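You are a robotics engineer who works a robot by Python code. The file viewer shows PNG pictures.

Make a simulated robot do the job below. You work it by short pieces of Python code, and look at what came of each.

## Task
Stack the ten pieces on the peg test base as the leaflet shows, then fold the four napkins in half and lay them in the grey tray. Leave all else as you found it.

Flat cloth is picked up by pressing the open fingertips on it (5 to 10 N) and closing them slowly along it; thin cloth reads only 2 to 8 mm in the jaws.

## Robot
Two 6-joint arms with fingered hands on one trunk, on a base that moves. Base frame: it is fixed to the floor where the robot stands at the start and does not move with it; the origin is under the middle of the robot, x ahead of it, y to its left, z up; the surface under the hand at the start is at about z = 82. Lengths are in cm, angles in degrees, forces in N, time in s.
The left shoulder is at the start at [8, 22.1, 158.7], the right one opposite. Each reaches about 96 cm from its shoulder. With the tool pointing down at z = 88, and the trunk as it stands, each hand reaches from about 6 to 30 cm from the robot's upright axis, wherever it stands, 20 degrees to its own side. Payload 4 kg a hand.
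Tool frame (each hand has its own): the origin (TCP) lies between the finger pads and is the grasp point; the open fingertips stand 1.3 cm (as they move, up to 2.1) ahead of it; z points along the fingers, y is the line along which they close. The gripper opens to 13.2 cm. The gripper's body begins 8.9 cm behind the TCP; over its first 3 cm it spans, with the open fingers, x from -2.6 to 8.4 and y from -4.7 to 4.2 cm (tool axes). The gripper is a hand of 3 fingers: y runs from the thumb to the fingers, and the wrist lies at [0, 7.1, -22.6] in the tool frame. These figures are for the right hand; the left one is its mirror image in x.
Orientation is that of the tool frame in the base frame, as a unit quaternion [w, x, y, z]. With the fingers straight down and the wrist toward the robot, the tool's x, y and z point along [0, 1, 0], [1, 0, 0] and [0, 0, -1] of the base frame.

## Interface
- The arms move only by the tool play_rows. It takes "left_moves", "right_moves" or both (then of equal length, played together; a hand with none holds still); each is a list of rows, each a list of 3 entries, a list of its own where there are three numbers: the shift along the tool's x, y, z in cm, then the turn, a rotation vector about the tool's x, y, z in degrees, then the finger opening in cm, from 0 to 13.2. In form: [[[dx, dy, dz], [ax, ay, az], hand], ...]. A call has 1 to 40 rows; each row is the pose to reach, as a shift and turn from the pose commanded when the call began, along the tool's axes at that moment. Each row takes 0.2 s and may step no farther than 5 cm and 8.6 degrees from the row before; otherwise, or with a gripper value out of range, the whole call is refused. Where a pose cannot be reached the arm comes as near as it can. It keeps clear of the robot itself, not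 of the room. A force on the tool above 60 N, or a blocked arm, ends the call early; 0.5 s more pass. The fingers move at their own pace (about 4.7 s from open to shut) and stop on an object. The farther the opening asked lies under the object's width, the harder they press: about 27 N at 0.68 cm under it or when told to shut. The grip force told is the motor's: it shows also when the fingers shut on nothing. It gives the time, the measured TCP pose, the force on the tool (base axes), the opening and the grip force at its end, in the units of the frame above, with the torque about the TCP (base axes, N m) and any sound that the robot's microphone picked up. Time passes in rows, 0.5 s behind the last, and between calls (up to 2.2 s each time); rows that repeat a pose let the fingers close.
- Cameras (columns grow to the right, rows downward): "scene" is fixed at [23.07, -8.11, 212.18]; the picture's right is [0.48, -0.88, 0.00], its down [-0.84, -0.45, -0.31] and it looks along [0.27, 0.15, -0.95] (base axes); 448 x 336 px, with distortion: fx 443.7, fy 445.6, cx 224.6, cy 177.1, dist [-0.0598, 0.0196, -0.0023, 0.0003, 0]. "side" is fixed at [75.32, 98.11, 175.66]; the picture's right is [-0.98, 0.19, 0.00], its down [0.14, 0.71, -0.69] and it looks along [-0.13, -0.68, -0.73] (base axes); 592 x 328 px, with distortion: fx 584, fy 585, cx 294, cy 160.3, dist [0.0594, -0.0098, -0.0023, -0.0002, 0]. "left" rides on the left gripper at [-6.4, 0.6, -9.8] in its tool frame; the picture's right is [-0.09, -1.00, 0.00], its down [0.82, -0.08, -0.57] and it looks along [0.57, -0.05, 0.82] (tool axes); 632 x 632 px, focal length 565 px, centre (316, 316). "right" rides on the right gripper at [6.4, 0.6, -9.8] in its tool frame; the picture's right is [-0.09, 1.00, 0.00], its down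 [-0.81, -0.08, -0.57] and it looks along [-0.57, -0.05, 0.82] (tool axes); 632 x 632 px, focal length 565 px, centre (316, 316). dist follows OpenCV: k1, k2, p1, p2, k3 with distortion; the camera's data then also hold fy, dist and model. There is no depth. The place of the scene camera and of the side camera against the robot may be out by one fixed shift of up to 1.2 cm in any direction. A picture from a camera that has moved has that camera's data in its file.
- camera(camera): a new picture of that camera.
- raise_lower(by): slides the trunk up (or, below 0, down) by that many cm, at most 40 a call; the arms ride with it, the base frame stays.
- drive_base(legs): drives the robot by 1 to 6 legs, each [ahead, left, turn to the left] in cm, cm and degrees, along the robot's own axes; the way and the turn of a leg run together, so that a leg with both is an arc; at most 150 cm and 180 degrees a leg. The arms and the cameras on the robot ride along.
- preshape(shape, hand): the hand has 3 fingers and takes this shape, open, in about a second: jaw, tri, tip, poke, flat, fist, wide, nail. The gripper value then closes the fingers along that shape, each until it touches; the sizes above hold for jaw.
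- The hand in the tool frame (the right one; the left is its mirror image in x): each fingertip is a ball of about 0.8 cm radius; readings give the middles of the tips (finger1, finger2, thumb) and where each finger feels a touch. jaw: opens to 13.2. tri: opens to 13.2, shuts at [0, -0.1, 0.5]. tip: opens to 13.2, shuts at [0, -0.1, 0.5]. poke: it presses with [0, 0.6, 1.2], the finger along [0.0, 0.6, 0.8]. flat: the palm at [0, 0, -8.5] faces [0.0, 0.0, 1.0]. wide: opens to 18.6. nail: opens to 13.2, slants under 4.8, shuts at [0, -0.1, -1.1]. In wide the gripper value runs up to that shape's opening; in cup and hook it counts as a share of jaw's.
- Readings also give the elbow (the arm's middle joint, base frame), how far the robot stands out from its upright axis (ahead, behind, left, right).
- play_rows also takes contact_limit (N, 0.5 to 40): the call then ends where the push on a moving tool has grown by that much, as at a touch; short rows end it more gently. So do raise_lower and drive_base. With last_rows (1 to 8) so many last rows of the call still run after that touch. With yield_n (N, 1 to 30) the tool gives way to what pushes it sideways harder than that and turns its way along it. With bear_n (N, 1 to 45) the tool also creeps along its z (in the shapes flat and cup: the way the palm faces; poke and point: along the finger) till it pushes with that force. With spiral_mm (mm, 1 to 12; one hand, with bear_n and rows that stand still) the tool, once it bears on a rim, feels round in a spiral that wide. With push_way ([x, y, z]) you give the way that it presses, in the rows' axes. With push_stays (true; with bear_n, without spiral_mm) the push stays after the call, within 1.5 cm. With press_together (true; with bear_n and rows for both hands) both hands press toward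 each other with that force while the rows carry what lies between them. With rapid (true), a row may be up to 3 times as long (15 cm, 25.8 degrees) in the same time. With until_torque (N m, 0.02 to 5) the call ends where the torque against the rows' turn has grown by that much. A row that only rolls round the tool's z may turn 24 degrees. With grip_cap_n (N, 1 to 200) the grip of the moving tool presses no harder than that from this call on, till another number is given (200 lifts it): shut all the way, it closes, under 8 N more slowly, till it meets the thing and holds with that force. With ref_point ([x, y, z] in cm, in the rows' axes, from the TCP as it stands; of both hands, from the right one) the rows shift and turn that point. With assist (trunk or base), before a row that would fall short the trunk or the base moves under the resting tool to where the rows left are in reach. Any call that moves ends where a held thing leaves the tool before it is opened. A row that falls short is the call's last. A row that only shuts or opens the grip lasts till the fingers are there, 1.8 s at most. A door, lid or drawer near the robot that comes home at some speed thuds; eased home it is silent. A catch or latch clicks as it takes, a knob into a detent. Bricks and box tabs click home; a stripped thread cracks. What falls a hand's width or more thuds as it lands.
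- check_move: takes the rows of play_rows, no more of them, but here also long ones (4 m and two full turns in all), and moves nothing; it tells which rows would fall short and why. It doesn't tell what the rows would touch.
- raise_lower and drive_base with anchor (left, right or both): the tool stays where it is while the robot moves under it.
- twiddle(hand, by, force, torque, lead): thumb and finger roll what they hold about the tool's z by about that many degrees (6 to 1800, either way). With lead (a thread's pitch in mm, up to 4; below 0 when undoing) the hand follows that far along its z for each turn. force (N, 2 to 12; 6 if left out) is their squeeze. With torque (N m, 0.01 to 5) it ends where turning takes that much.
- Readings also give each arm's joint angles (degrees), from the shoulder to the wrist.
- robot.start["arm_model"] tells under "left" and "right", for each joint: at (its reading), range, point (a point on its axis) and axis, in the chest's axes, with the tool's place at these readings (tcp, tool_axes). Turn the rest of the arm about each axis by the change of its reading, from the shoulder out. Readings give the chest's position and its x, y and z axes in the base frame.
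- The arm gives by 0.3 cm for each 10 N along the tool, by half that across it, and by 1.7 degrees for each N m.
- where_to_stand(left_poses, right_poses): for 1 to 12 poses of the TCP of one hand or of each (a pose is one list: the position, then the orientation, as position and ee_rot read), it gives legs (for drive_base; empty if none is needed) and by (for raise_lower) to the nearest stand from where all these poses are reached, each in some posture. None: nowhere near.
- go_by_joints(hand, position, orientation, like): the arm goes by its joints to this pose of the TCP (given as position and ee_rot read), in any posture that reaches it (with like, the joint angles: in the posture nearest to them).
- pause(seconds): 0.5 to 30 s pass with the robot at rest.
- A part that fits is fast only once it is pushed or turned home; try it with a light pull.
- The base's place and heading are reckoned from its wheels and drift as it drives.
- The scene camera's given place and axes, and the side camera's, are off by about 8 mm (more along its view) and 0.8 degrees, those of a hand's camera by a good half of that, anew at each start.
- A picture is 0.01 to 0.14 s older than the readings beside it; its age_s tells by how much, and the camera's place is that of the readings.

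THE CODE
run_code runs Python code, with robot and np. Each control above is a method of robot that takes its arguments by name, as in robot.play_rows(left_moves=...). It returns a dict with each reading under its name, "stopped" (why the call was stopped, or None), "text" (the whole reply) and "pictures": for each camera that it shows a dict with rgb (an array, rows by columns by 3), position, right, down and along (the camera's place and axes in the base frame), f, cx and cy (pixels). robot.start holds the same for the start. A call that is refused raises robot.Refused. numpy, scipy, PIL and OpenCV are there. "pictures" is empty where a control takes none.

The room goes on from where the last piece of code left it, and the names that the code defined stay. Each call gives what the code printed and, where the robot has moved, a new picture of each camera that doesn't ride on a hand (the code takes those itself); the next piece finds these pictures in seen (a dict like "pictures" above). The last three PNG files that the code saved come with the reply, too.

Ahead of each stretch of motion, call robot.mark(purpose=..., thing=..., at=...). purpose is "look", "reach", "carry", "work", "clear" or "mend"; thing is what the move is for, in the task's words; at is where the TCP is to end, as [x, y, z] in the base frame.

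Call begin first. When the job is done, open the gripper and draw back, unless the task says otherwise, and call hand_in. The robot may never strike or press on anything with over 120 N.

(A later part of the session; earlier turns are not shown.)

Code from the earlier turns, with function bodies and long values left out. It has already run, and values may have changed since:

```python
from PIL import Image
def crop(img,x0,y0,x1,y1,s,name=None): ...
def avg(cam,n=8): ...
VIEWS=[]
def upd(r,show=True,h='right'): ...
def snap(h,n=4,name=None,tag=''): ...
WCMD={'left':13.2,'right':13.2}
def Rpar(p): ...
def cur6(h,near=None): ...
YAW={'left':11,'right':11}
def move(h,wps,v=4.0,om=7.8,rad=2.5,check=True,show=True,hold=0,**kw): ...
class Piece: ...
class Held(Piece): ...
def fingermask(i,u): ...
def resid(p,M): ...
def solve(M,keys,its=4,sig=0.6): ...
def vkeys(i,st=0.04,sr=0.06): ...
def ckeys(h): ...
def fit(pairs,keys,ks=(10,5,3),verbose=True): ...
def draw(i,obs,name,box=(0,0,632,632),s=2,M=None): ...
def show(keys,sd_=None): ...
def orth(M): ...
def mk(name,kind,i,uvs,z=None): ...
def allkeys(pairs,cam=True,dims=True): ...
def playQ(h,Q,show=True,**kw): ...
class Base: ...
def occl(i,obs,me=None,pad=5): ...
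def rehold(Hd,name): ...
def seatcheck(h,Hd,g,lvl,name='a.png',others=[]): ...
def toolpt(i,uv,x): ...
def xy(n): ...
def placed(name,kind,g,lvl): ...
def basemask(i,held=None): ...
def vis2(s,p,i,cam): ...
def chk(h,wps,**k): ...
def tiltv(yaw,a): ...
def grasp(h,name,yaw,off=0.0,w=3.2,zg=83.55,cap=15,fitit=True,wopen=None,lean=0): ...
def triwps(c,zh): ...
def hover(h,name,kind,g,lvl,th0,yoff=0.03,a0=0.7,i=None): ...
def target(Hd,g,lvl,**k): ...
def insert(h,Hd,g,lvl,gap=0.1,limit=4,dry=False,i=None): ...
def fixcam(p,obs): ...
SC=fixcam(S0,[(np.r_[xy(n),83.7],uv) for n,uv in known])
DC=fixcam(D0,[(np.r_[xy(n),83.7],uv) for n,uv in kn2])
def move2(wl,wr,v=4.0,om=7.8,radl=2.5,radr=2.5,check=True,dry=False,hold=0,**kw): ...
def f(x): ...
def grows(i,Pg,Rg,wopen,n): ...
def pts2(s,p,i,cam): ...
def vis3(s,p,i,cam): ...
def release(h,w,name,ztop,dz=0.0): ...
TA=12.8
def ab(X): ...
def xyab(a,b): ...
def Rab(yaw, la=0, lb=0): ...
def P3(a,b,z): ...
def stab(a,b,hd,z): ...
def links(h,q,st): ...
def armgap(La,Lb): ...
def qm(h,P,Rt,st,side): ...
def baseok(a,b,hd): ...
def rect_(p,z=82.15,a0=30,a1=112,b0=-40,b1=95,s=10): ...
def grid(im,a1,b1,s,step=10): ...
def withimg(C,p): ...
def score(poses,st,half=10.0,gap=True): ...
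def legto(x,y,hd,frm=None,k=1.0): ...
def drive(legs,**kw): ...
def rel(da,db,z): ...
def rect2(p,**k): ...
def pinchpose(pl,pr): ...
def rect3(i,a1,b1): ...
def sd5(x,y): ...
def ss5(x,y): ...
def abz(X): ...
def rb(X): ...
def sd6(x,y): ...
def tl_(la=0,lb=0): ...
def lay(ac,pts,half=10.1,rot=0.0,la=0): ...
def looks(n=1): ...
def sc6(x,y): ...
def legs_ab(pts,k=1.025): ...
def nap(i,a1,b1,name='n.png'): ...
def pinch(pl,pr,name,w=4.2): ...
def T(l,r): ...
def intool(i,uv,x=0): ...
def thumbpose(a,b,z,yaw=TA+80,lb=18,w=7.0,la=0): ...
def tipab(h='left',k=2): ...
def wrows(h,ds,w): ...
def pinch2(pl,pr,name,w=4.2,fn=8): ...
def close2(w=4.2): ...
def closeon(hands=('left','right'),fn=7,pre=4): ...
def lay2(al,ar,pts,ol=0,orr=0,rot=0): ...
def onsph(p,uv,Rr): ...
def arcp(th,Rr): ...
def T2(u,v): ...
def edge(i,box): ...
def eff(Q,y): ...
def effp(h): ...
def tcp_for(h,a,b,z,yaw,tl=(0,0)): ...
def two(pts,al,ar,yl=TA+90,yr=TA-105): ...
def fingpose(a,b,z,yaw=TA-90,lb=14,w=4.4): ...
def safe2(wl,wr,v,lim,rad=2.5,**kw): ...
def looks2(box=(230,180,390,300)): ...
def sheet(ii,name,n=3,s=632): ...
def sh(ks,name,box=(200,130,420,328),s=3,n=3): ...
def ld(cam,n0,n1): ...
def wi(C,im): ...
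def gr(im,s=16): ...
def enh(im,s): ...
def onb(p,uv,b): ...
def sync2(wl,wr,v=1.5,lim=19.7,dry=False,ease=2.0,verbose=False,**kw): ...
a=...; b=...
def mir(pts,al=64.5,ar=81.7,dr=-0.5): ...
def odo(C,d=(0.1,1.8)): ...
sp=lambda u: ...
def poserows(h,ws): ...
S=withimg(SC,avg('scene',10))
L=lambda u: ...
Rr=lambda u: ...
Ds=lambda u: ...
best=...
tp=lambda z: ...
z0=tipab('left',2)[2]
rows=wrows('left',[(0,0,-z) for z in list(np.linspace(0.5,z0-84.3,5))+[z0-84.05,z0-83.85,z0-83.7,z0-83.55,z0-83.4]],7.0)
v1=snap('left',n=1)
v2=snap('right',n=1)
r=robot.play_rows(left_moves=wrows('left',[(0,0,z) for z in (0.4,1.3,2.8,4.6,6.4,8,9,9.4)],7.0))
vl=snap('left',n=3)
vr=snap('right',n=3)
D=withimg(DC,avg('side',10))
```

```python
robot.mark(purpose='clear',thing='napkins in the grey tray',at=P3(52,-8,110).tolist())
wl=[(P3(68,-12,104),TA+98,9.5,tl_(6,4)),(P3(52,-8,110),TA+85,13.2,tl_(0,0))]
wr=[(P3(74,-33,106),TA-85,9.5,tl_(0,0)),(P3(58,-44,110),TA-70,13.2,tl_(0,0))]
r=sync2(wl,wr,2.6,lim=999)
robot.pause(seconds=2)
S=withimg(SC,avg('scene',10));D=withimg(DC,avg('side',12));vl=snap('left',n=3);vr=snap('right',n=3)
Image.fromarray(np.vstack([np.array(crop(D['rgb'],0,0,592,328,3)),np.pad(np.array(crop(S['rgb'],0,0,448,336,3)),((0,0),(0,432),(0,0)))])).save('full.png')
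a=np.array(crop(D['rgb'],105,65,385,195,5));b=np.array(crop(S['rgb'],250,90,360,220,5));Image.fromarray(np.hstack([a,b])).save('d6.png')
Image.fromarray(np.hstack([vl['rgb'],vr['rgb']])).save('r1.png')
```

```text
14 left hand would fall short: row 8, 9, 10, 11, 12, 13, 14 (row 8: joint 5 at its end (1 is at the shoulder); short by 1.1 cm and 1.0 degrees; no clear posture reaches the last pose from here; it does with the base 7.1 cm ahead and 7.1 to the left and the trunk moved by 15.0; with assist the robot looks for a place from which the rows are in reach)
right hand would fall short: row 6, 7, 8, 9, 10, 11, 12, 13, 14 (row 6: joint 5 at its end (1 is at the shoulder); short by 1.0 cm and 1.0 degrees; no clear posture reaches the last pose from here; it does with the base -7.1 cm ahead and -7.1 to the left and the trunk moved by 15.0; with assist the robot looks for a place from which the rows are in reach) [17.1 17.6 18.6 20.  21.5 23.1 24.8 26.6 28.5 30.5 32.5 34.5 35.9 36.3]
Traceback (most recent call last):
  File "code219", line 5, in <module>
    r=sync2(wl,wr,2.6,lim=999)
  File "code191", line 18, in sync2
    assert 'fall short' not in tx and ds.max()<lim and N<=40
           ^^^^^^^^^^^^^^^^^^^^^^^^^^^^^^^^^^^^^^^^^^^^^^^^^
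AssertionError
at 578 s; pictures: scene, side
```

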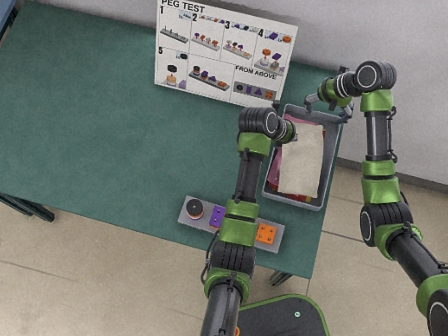

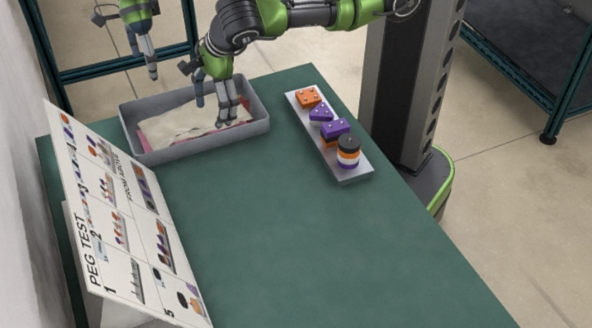

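```python
wl=[(P3(69,-10,103),TA+100,9.5,tl_(20,4)),(P3(60,-1,109),TA+95,13.2,tl_(32,0))]
wr=[(P3(77,-33,105),TA-88,9.5,tl_(14,0)),(P3(66,-45,110),TA-82,13.2,tl_(32,0))]
r=sync2(wl,wr,2.2,lim=999)
robot.pause(seconds=2)
S=withimg(SC,avg('scene',10));D=withimg(DC,avg('side',12));vl=snap('left',n=3);vr=snap('right',n=3)
Image.fromarray(np.vstack([np.array(crop(D['rgb'],0,0,592,328,3)),np.pad(np.array(crop(S['rgb'],0,0,448,336,3)),((0,0),(0,432),(0,0)))])).save('full.png')
a=np.array(crop(D['rgb'],105,65,385,195,5));b=np.array(crop(S['rgb'],250,90,360,220,5));Image.fromarray(np.hstack([a,b])).save('d6.png')
Image.fromarray(np.hstack([vl['rgb'],vr['rgb']])).save('r1.png')
```

```text
15 every row is in reach [17.2 17.8 19.  20.6 22.5 24.6 26.8 29.1 31.6 34.1 36.8 39.6 42.1 43.7 44.3]
t 582.7 left [ 58.64  12.35 108.97] yaw 107.19 tilt [29.49  6.78] F [-0.3, 0.2, -1.1] w 13.14 g 0.0 stop None base [18.39, -33.15, 41.2] chest 142.15
    ["left joints allow a turn about the tool's z of: [10.0, -90.0]", "right joints allow a turn about the tool's z of: [20.0, 0.0]"]
t 582.7 right [ 74.31 -29.31 109.97] yaw -70.60 tilt [29.68  6.63] F [2.4, -1.8, -1.5] w 13.18 g 0.0 stop None base [18.39, -33.15, 41.2] chest 142.15
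    ["left joints allow a turn about the tool's z of: [10.0, -90.0]", "right joints allow a turn about the tool's z of: [20.0, 0.0]"]
at 585 s; pictures: scene, side, full.png, d6.png, r1.png
```

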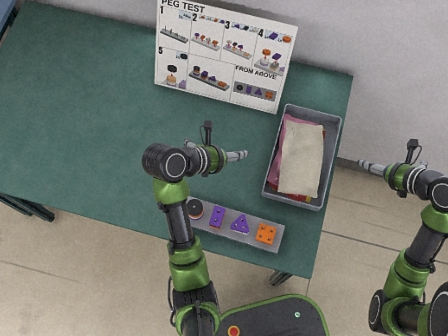

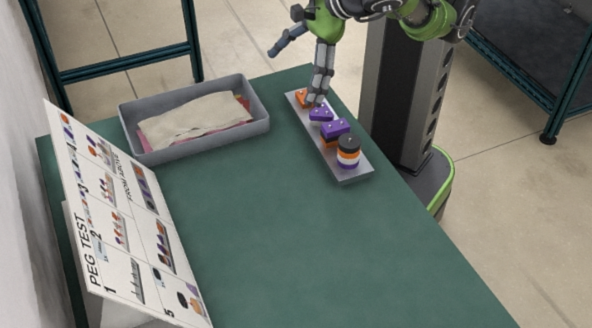

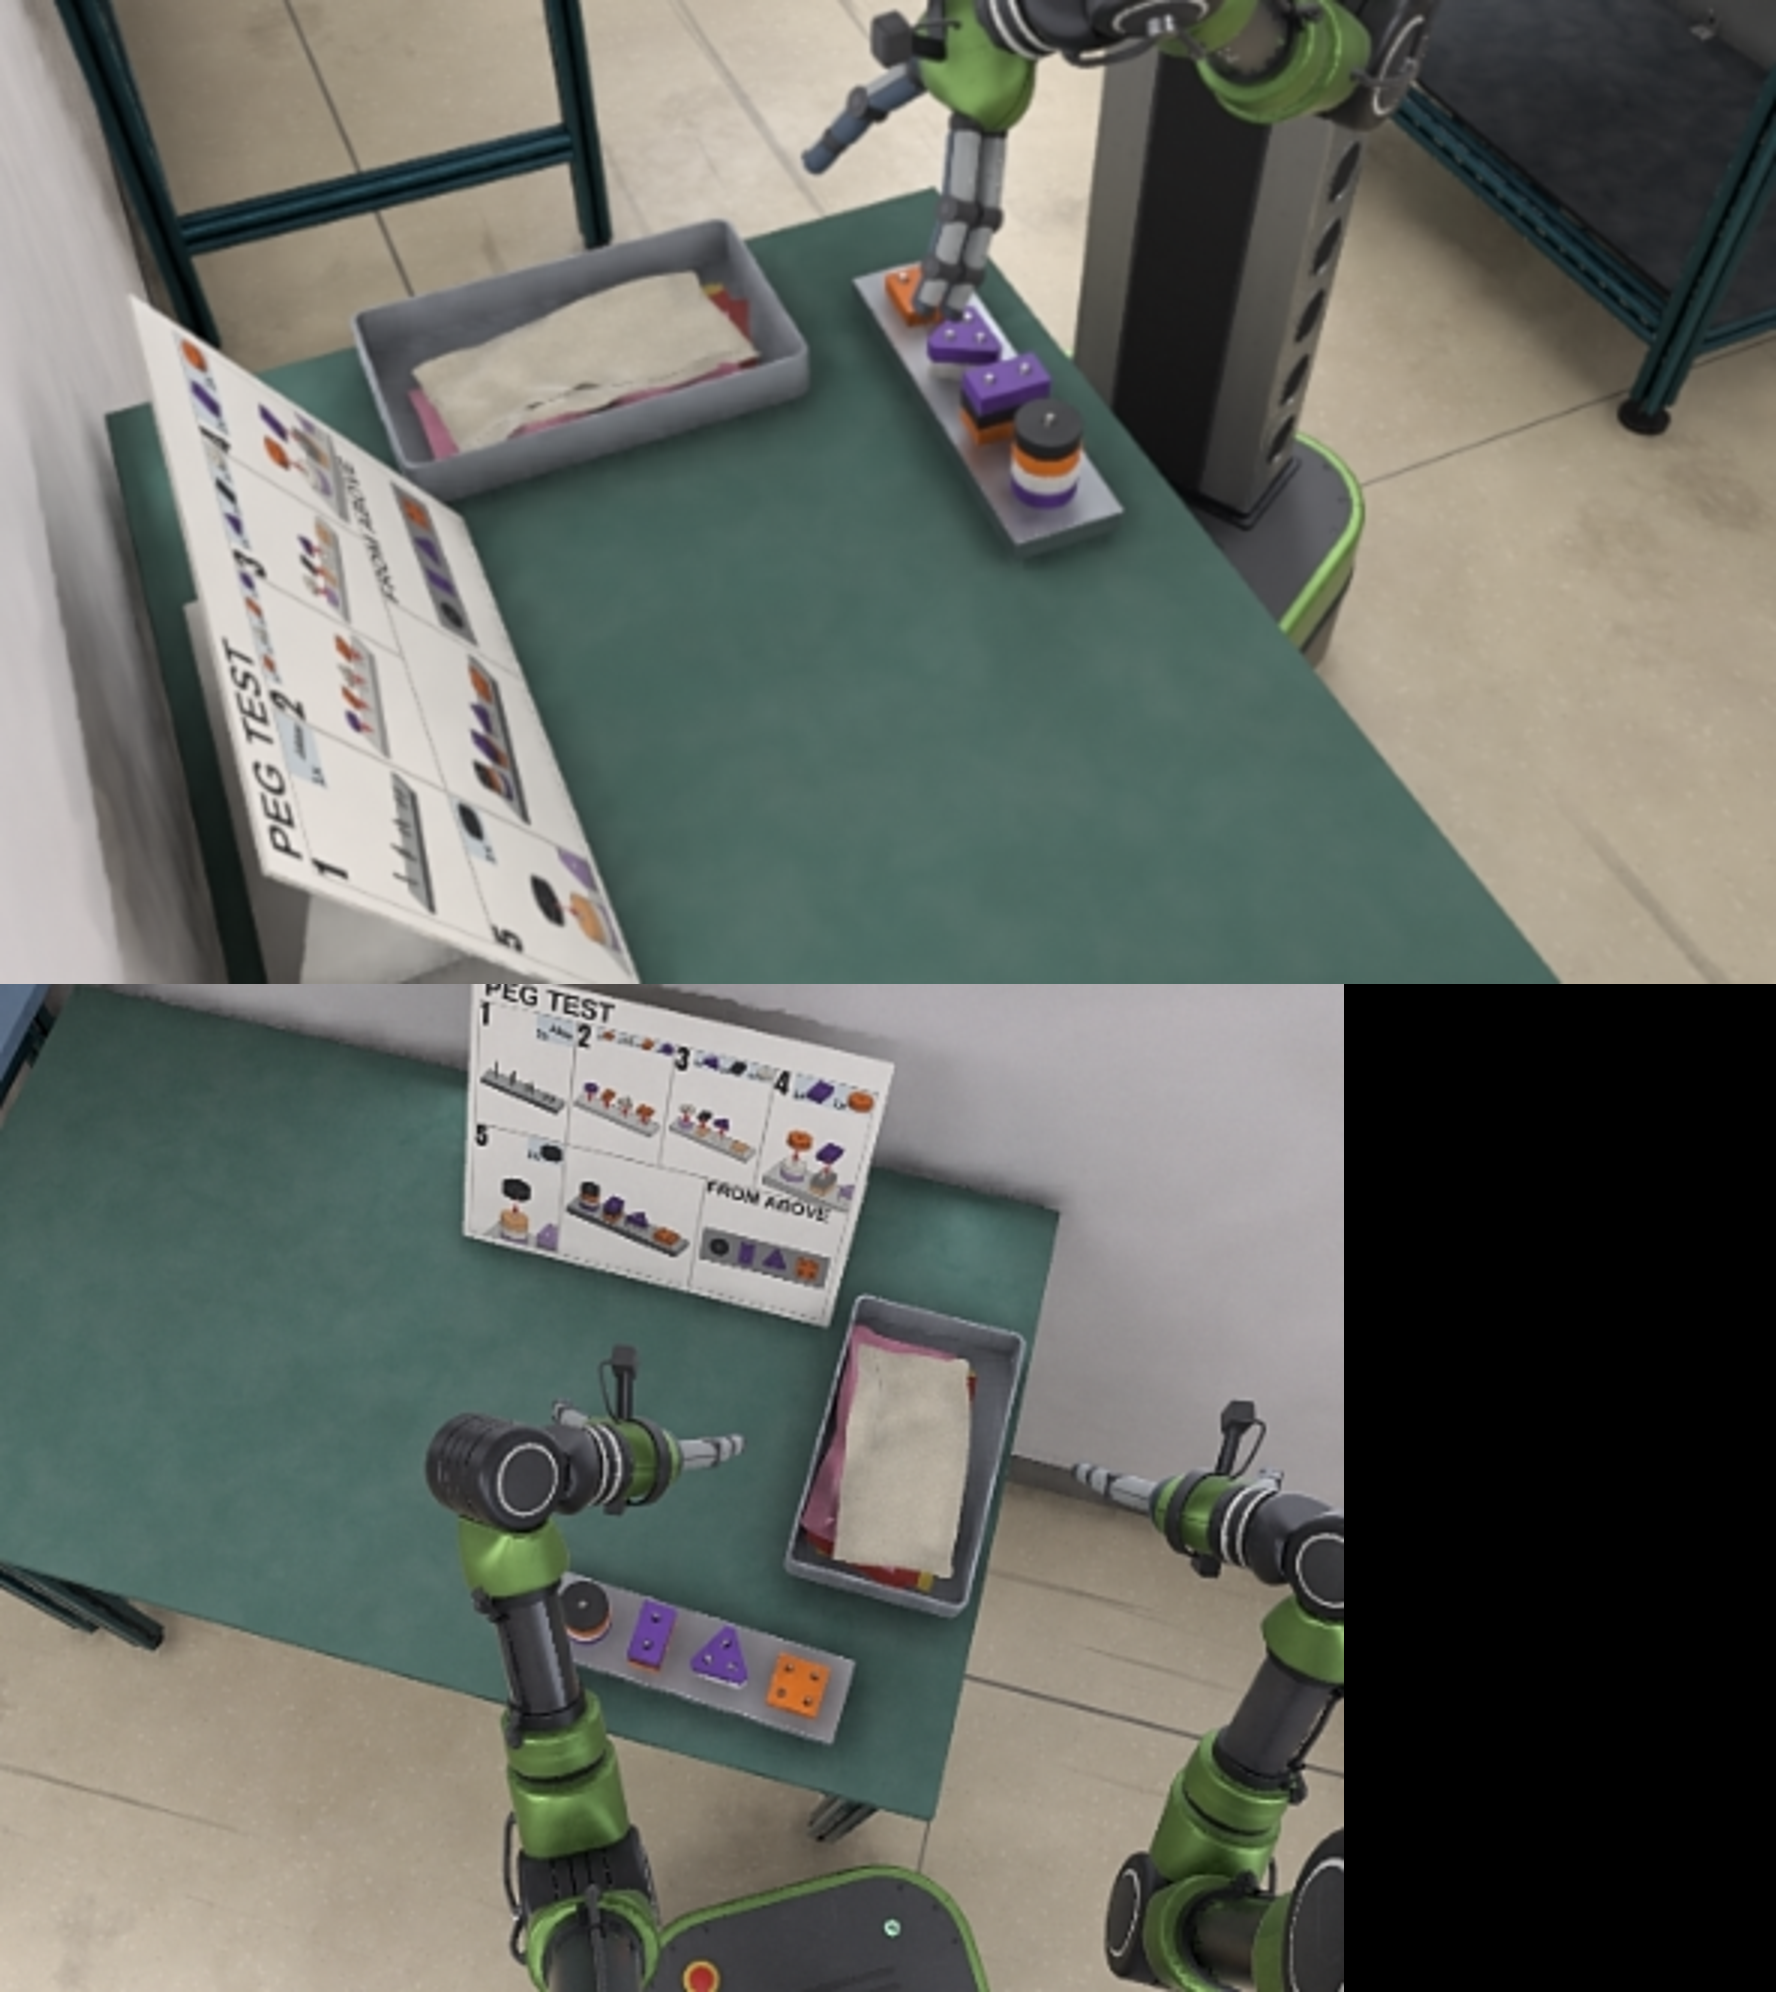

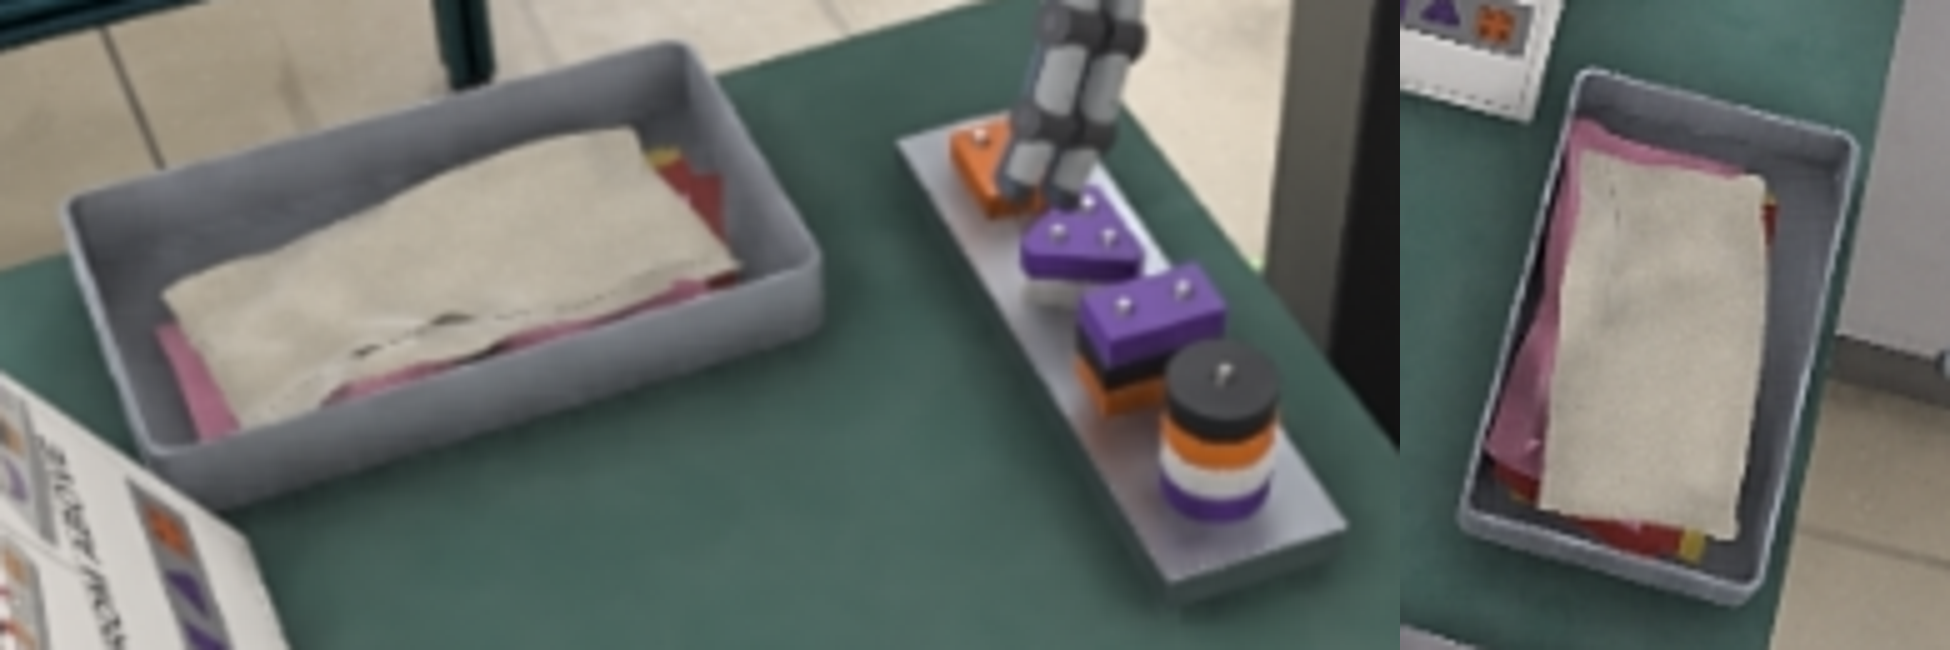

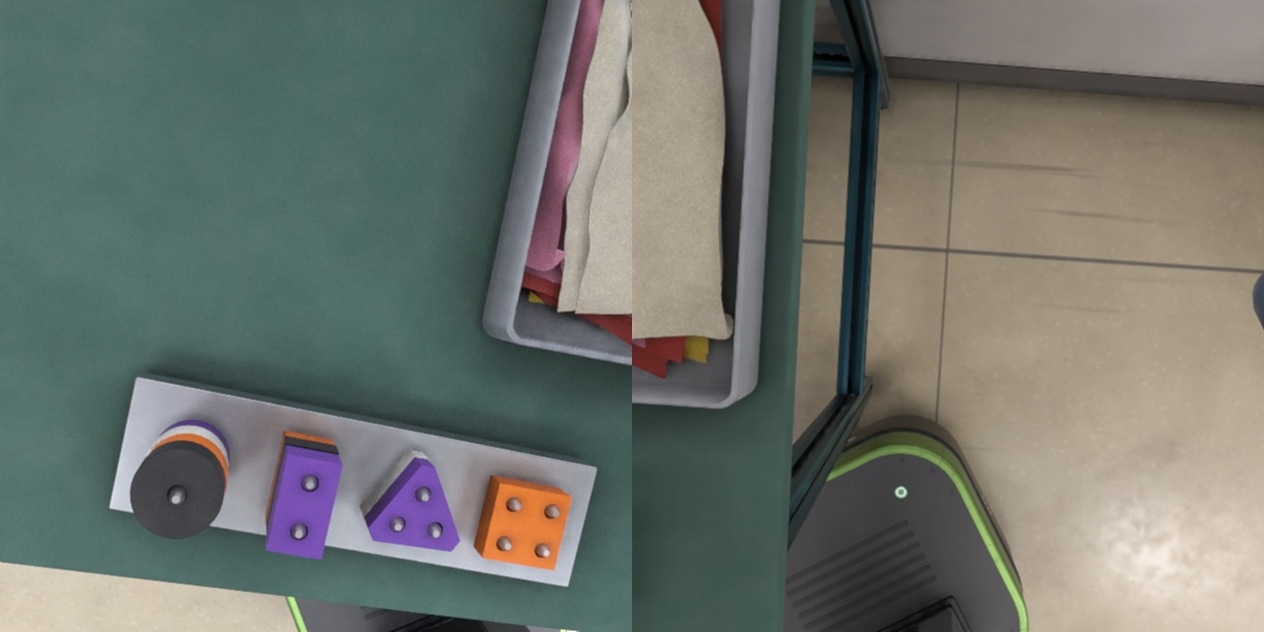

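```python
kw=dict(z=84.0,a0=36,a1=100,b0=-38,b1=36,s=12)
Image.fromarray(np.hstack([gr(rect_(wi(SC,robot.start['pictures']['scene']['rgb']),**kw),12),gr(rect_(S,**kw),12)])).save('a1.png')
```

```text
at 585 s; pictures: a1.png
```

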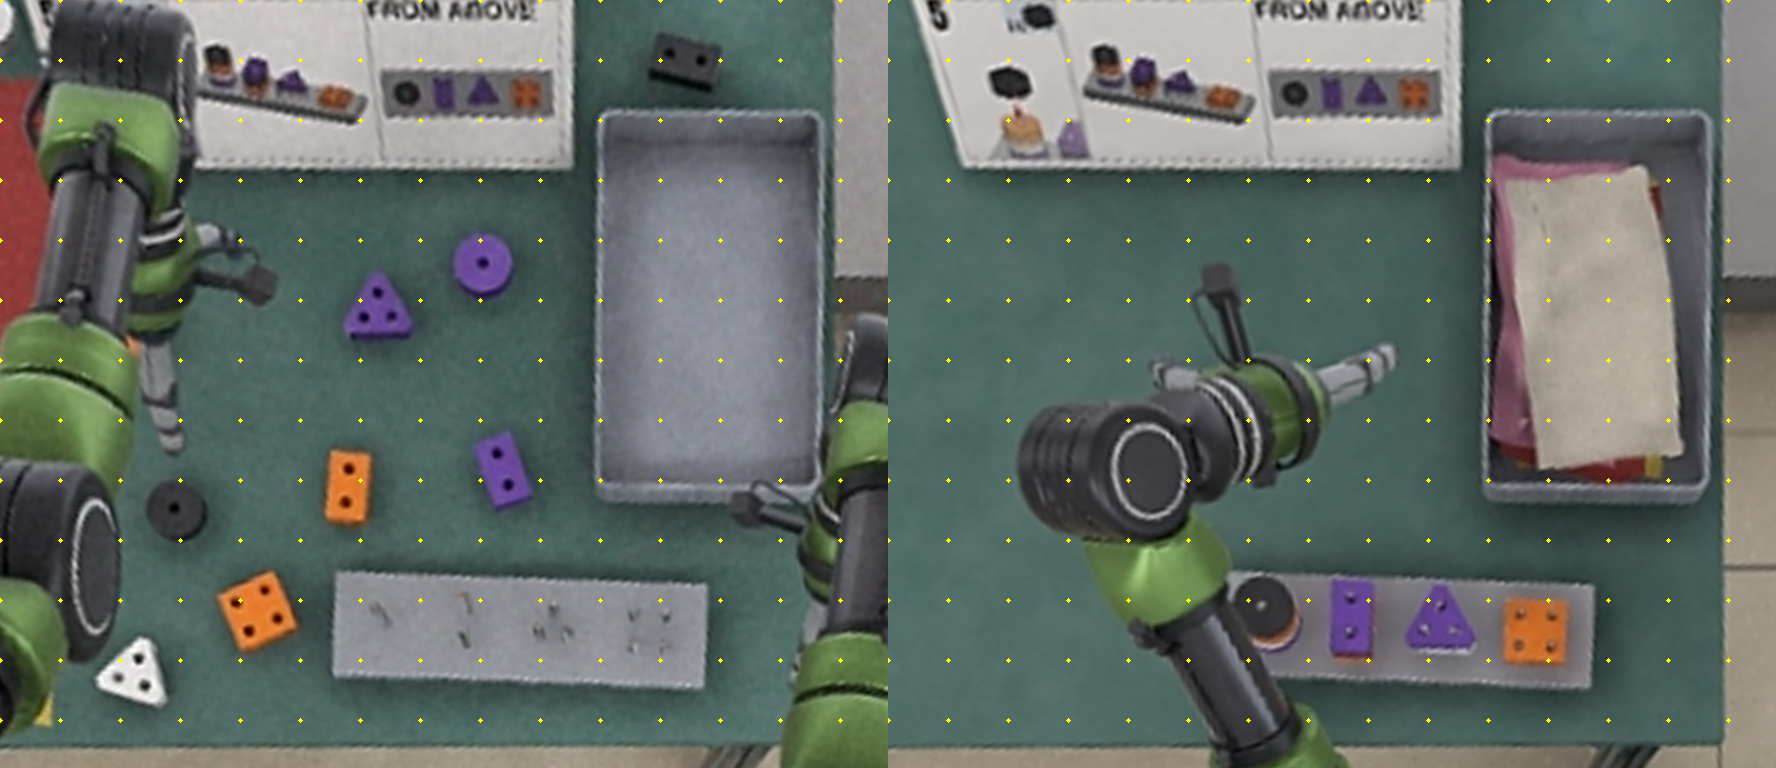

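Request:
hand_in()

```text
Handed in.
```

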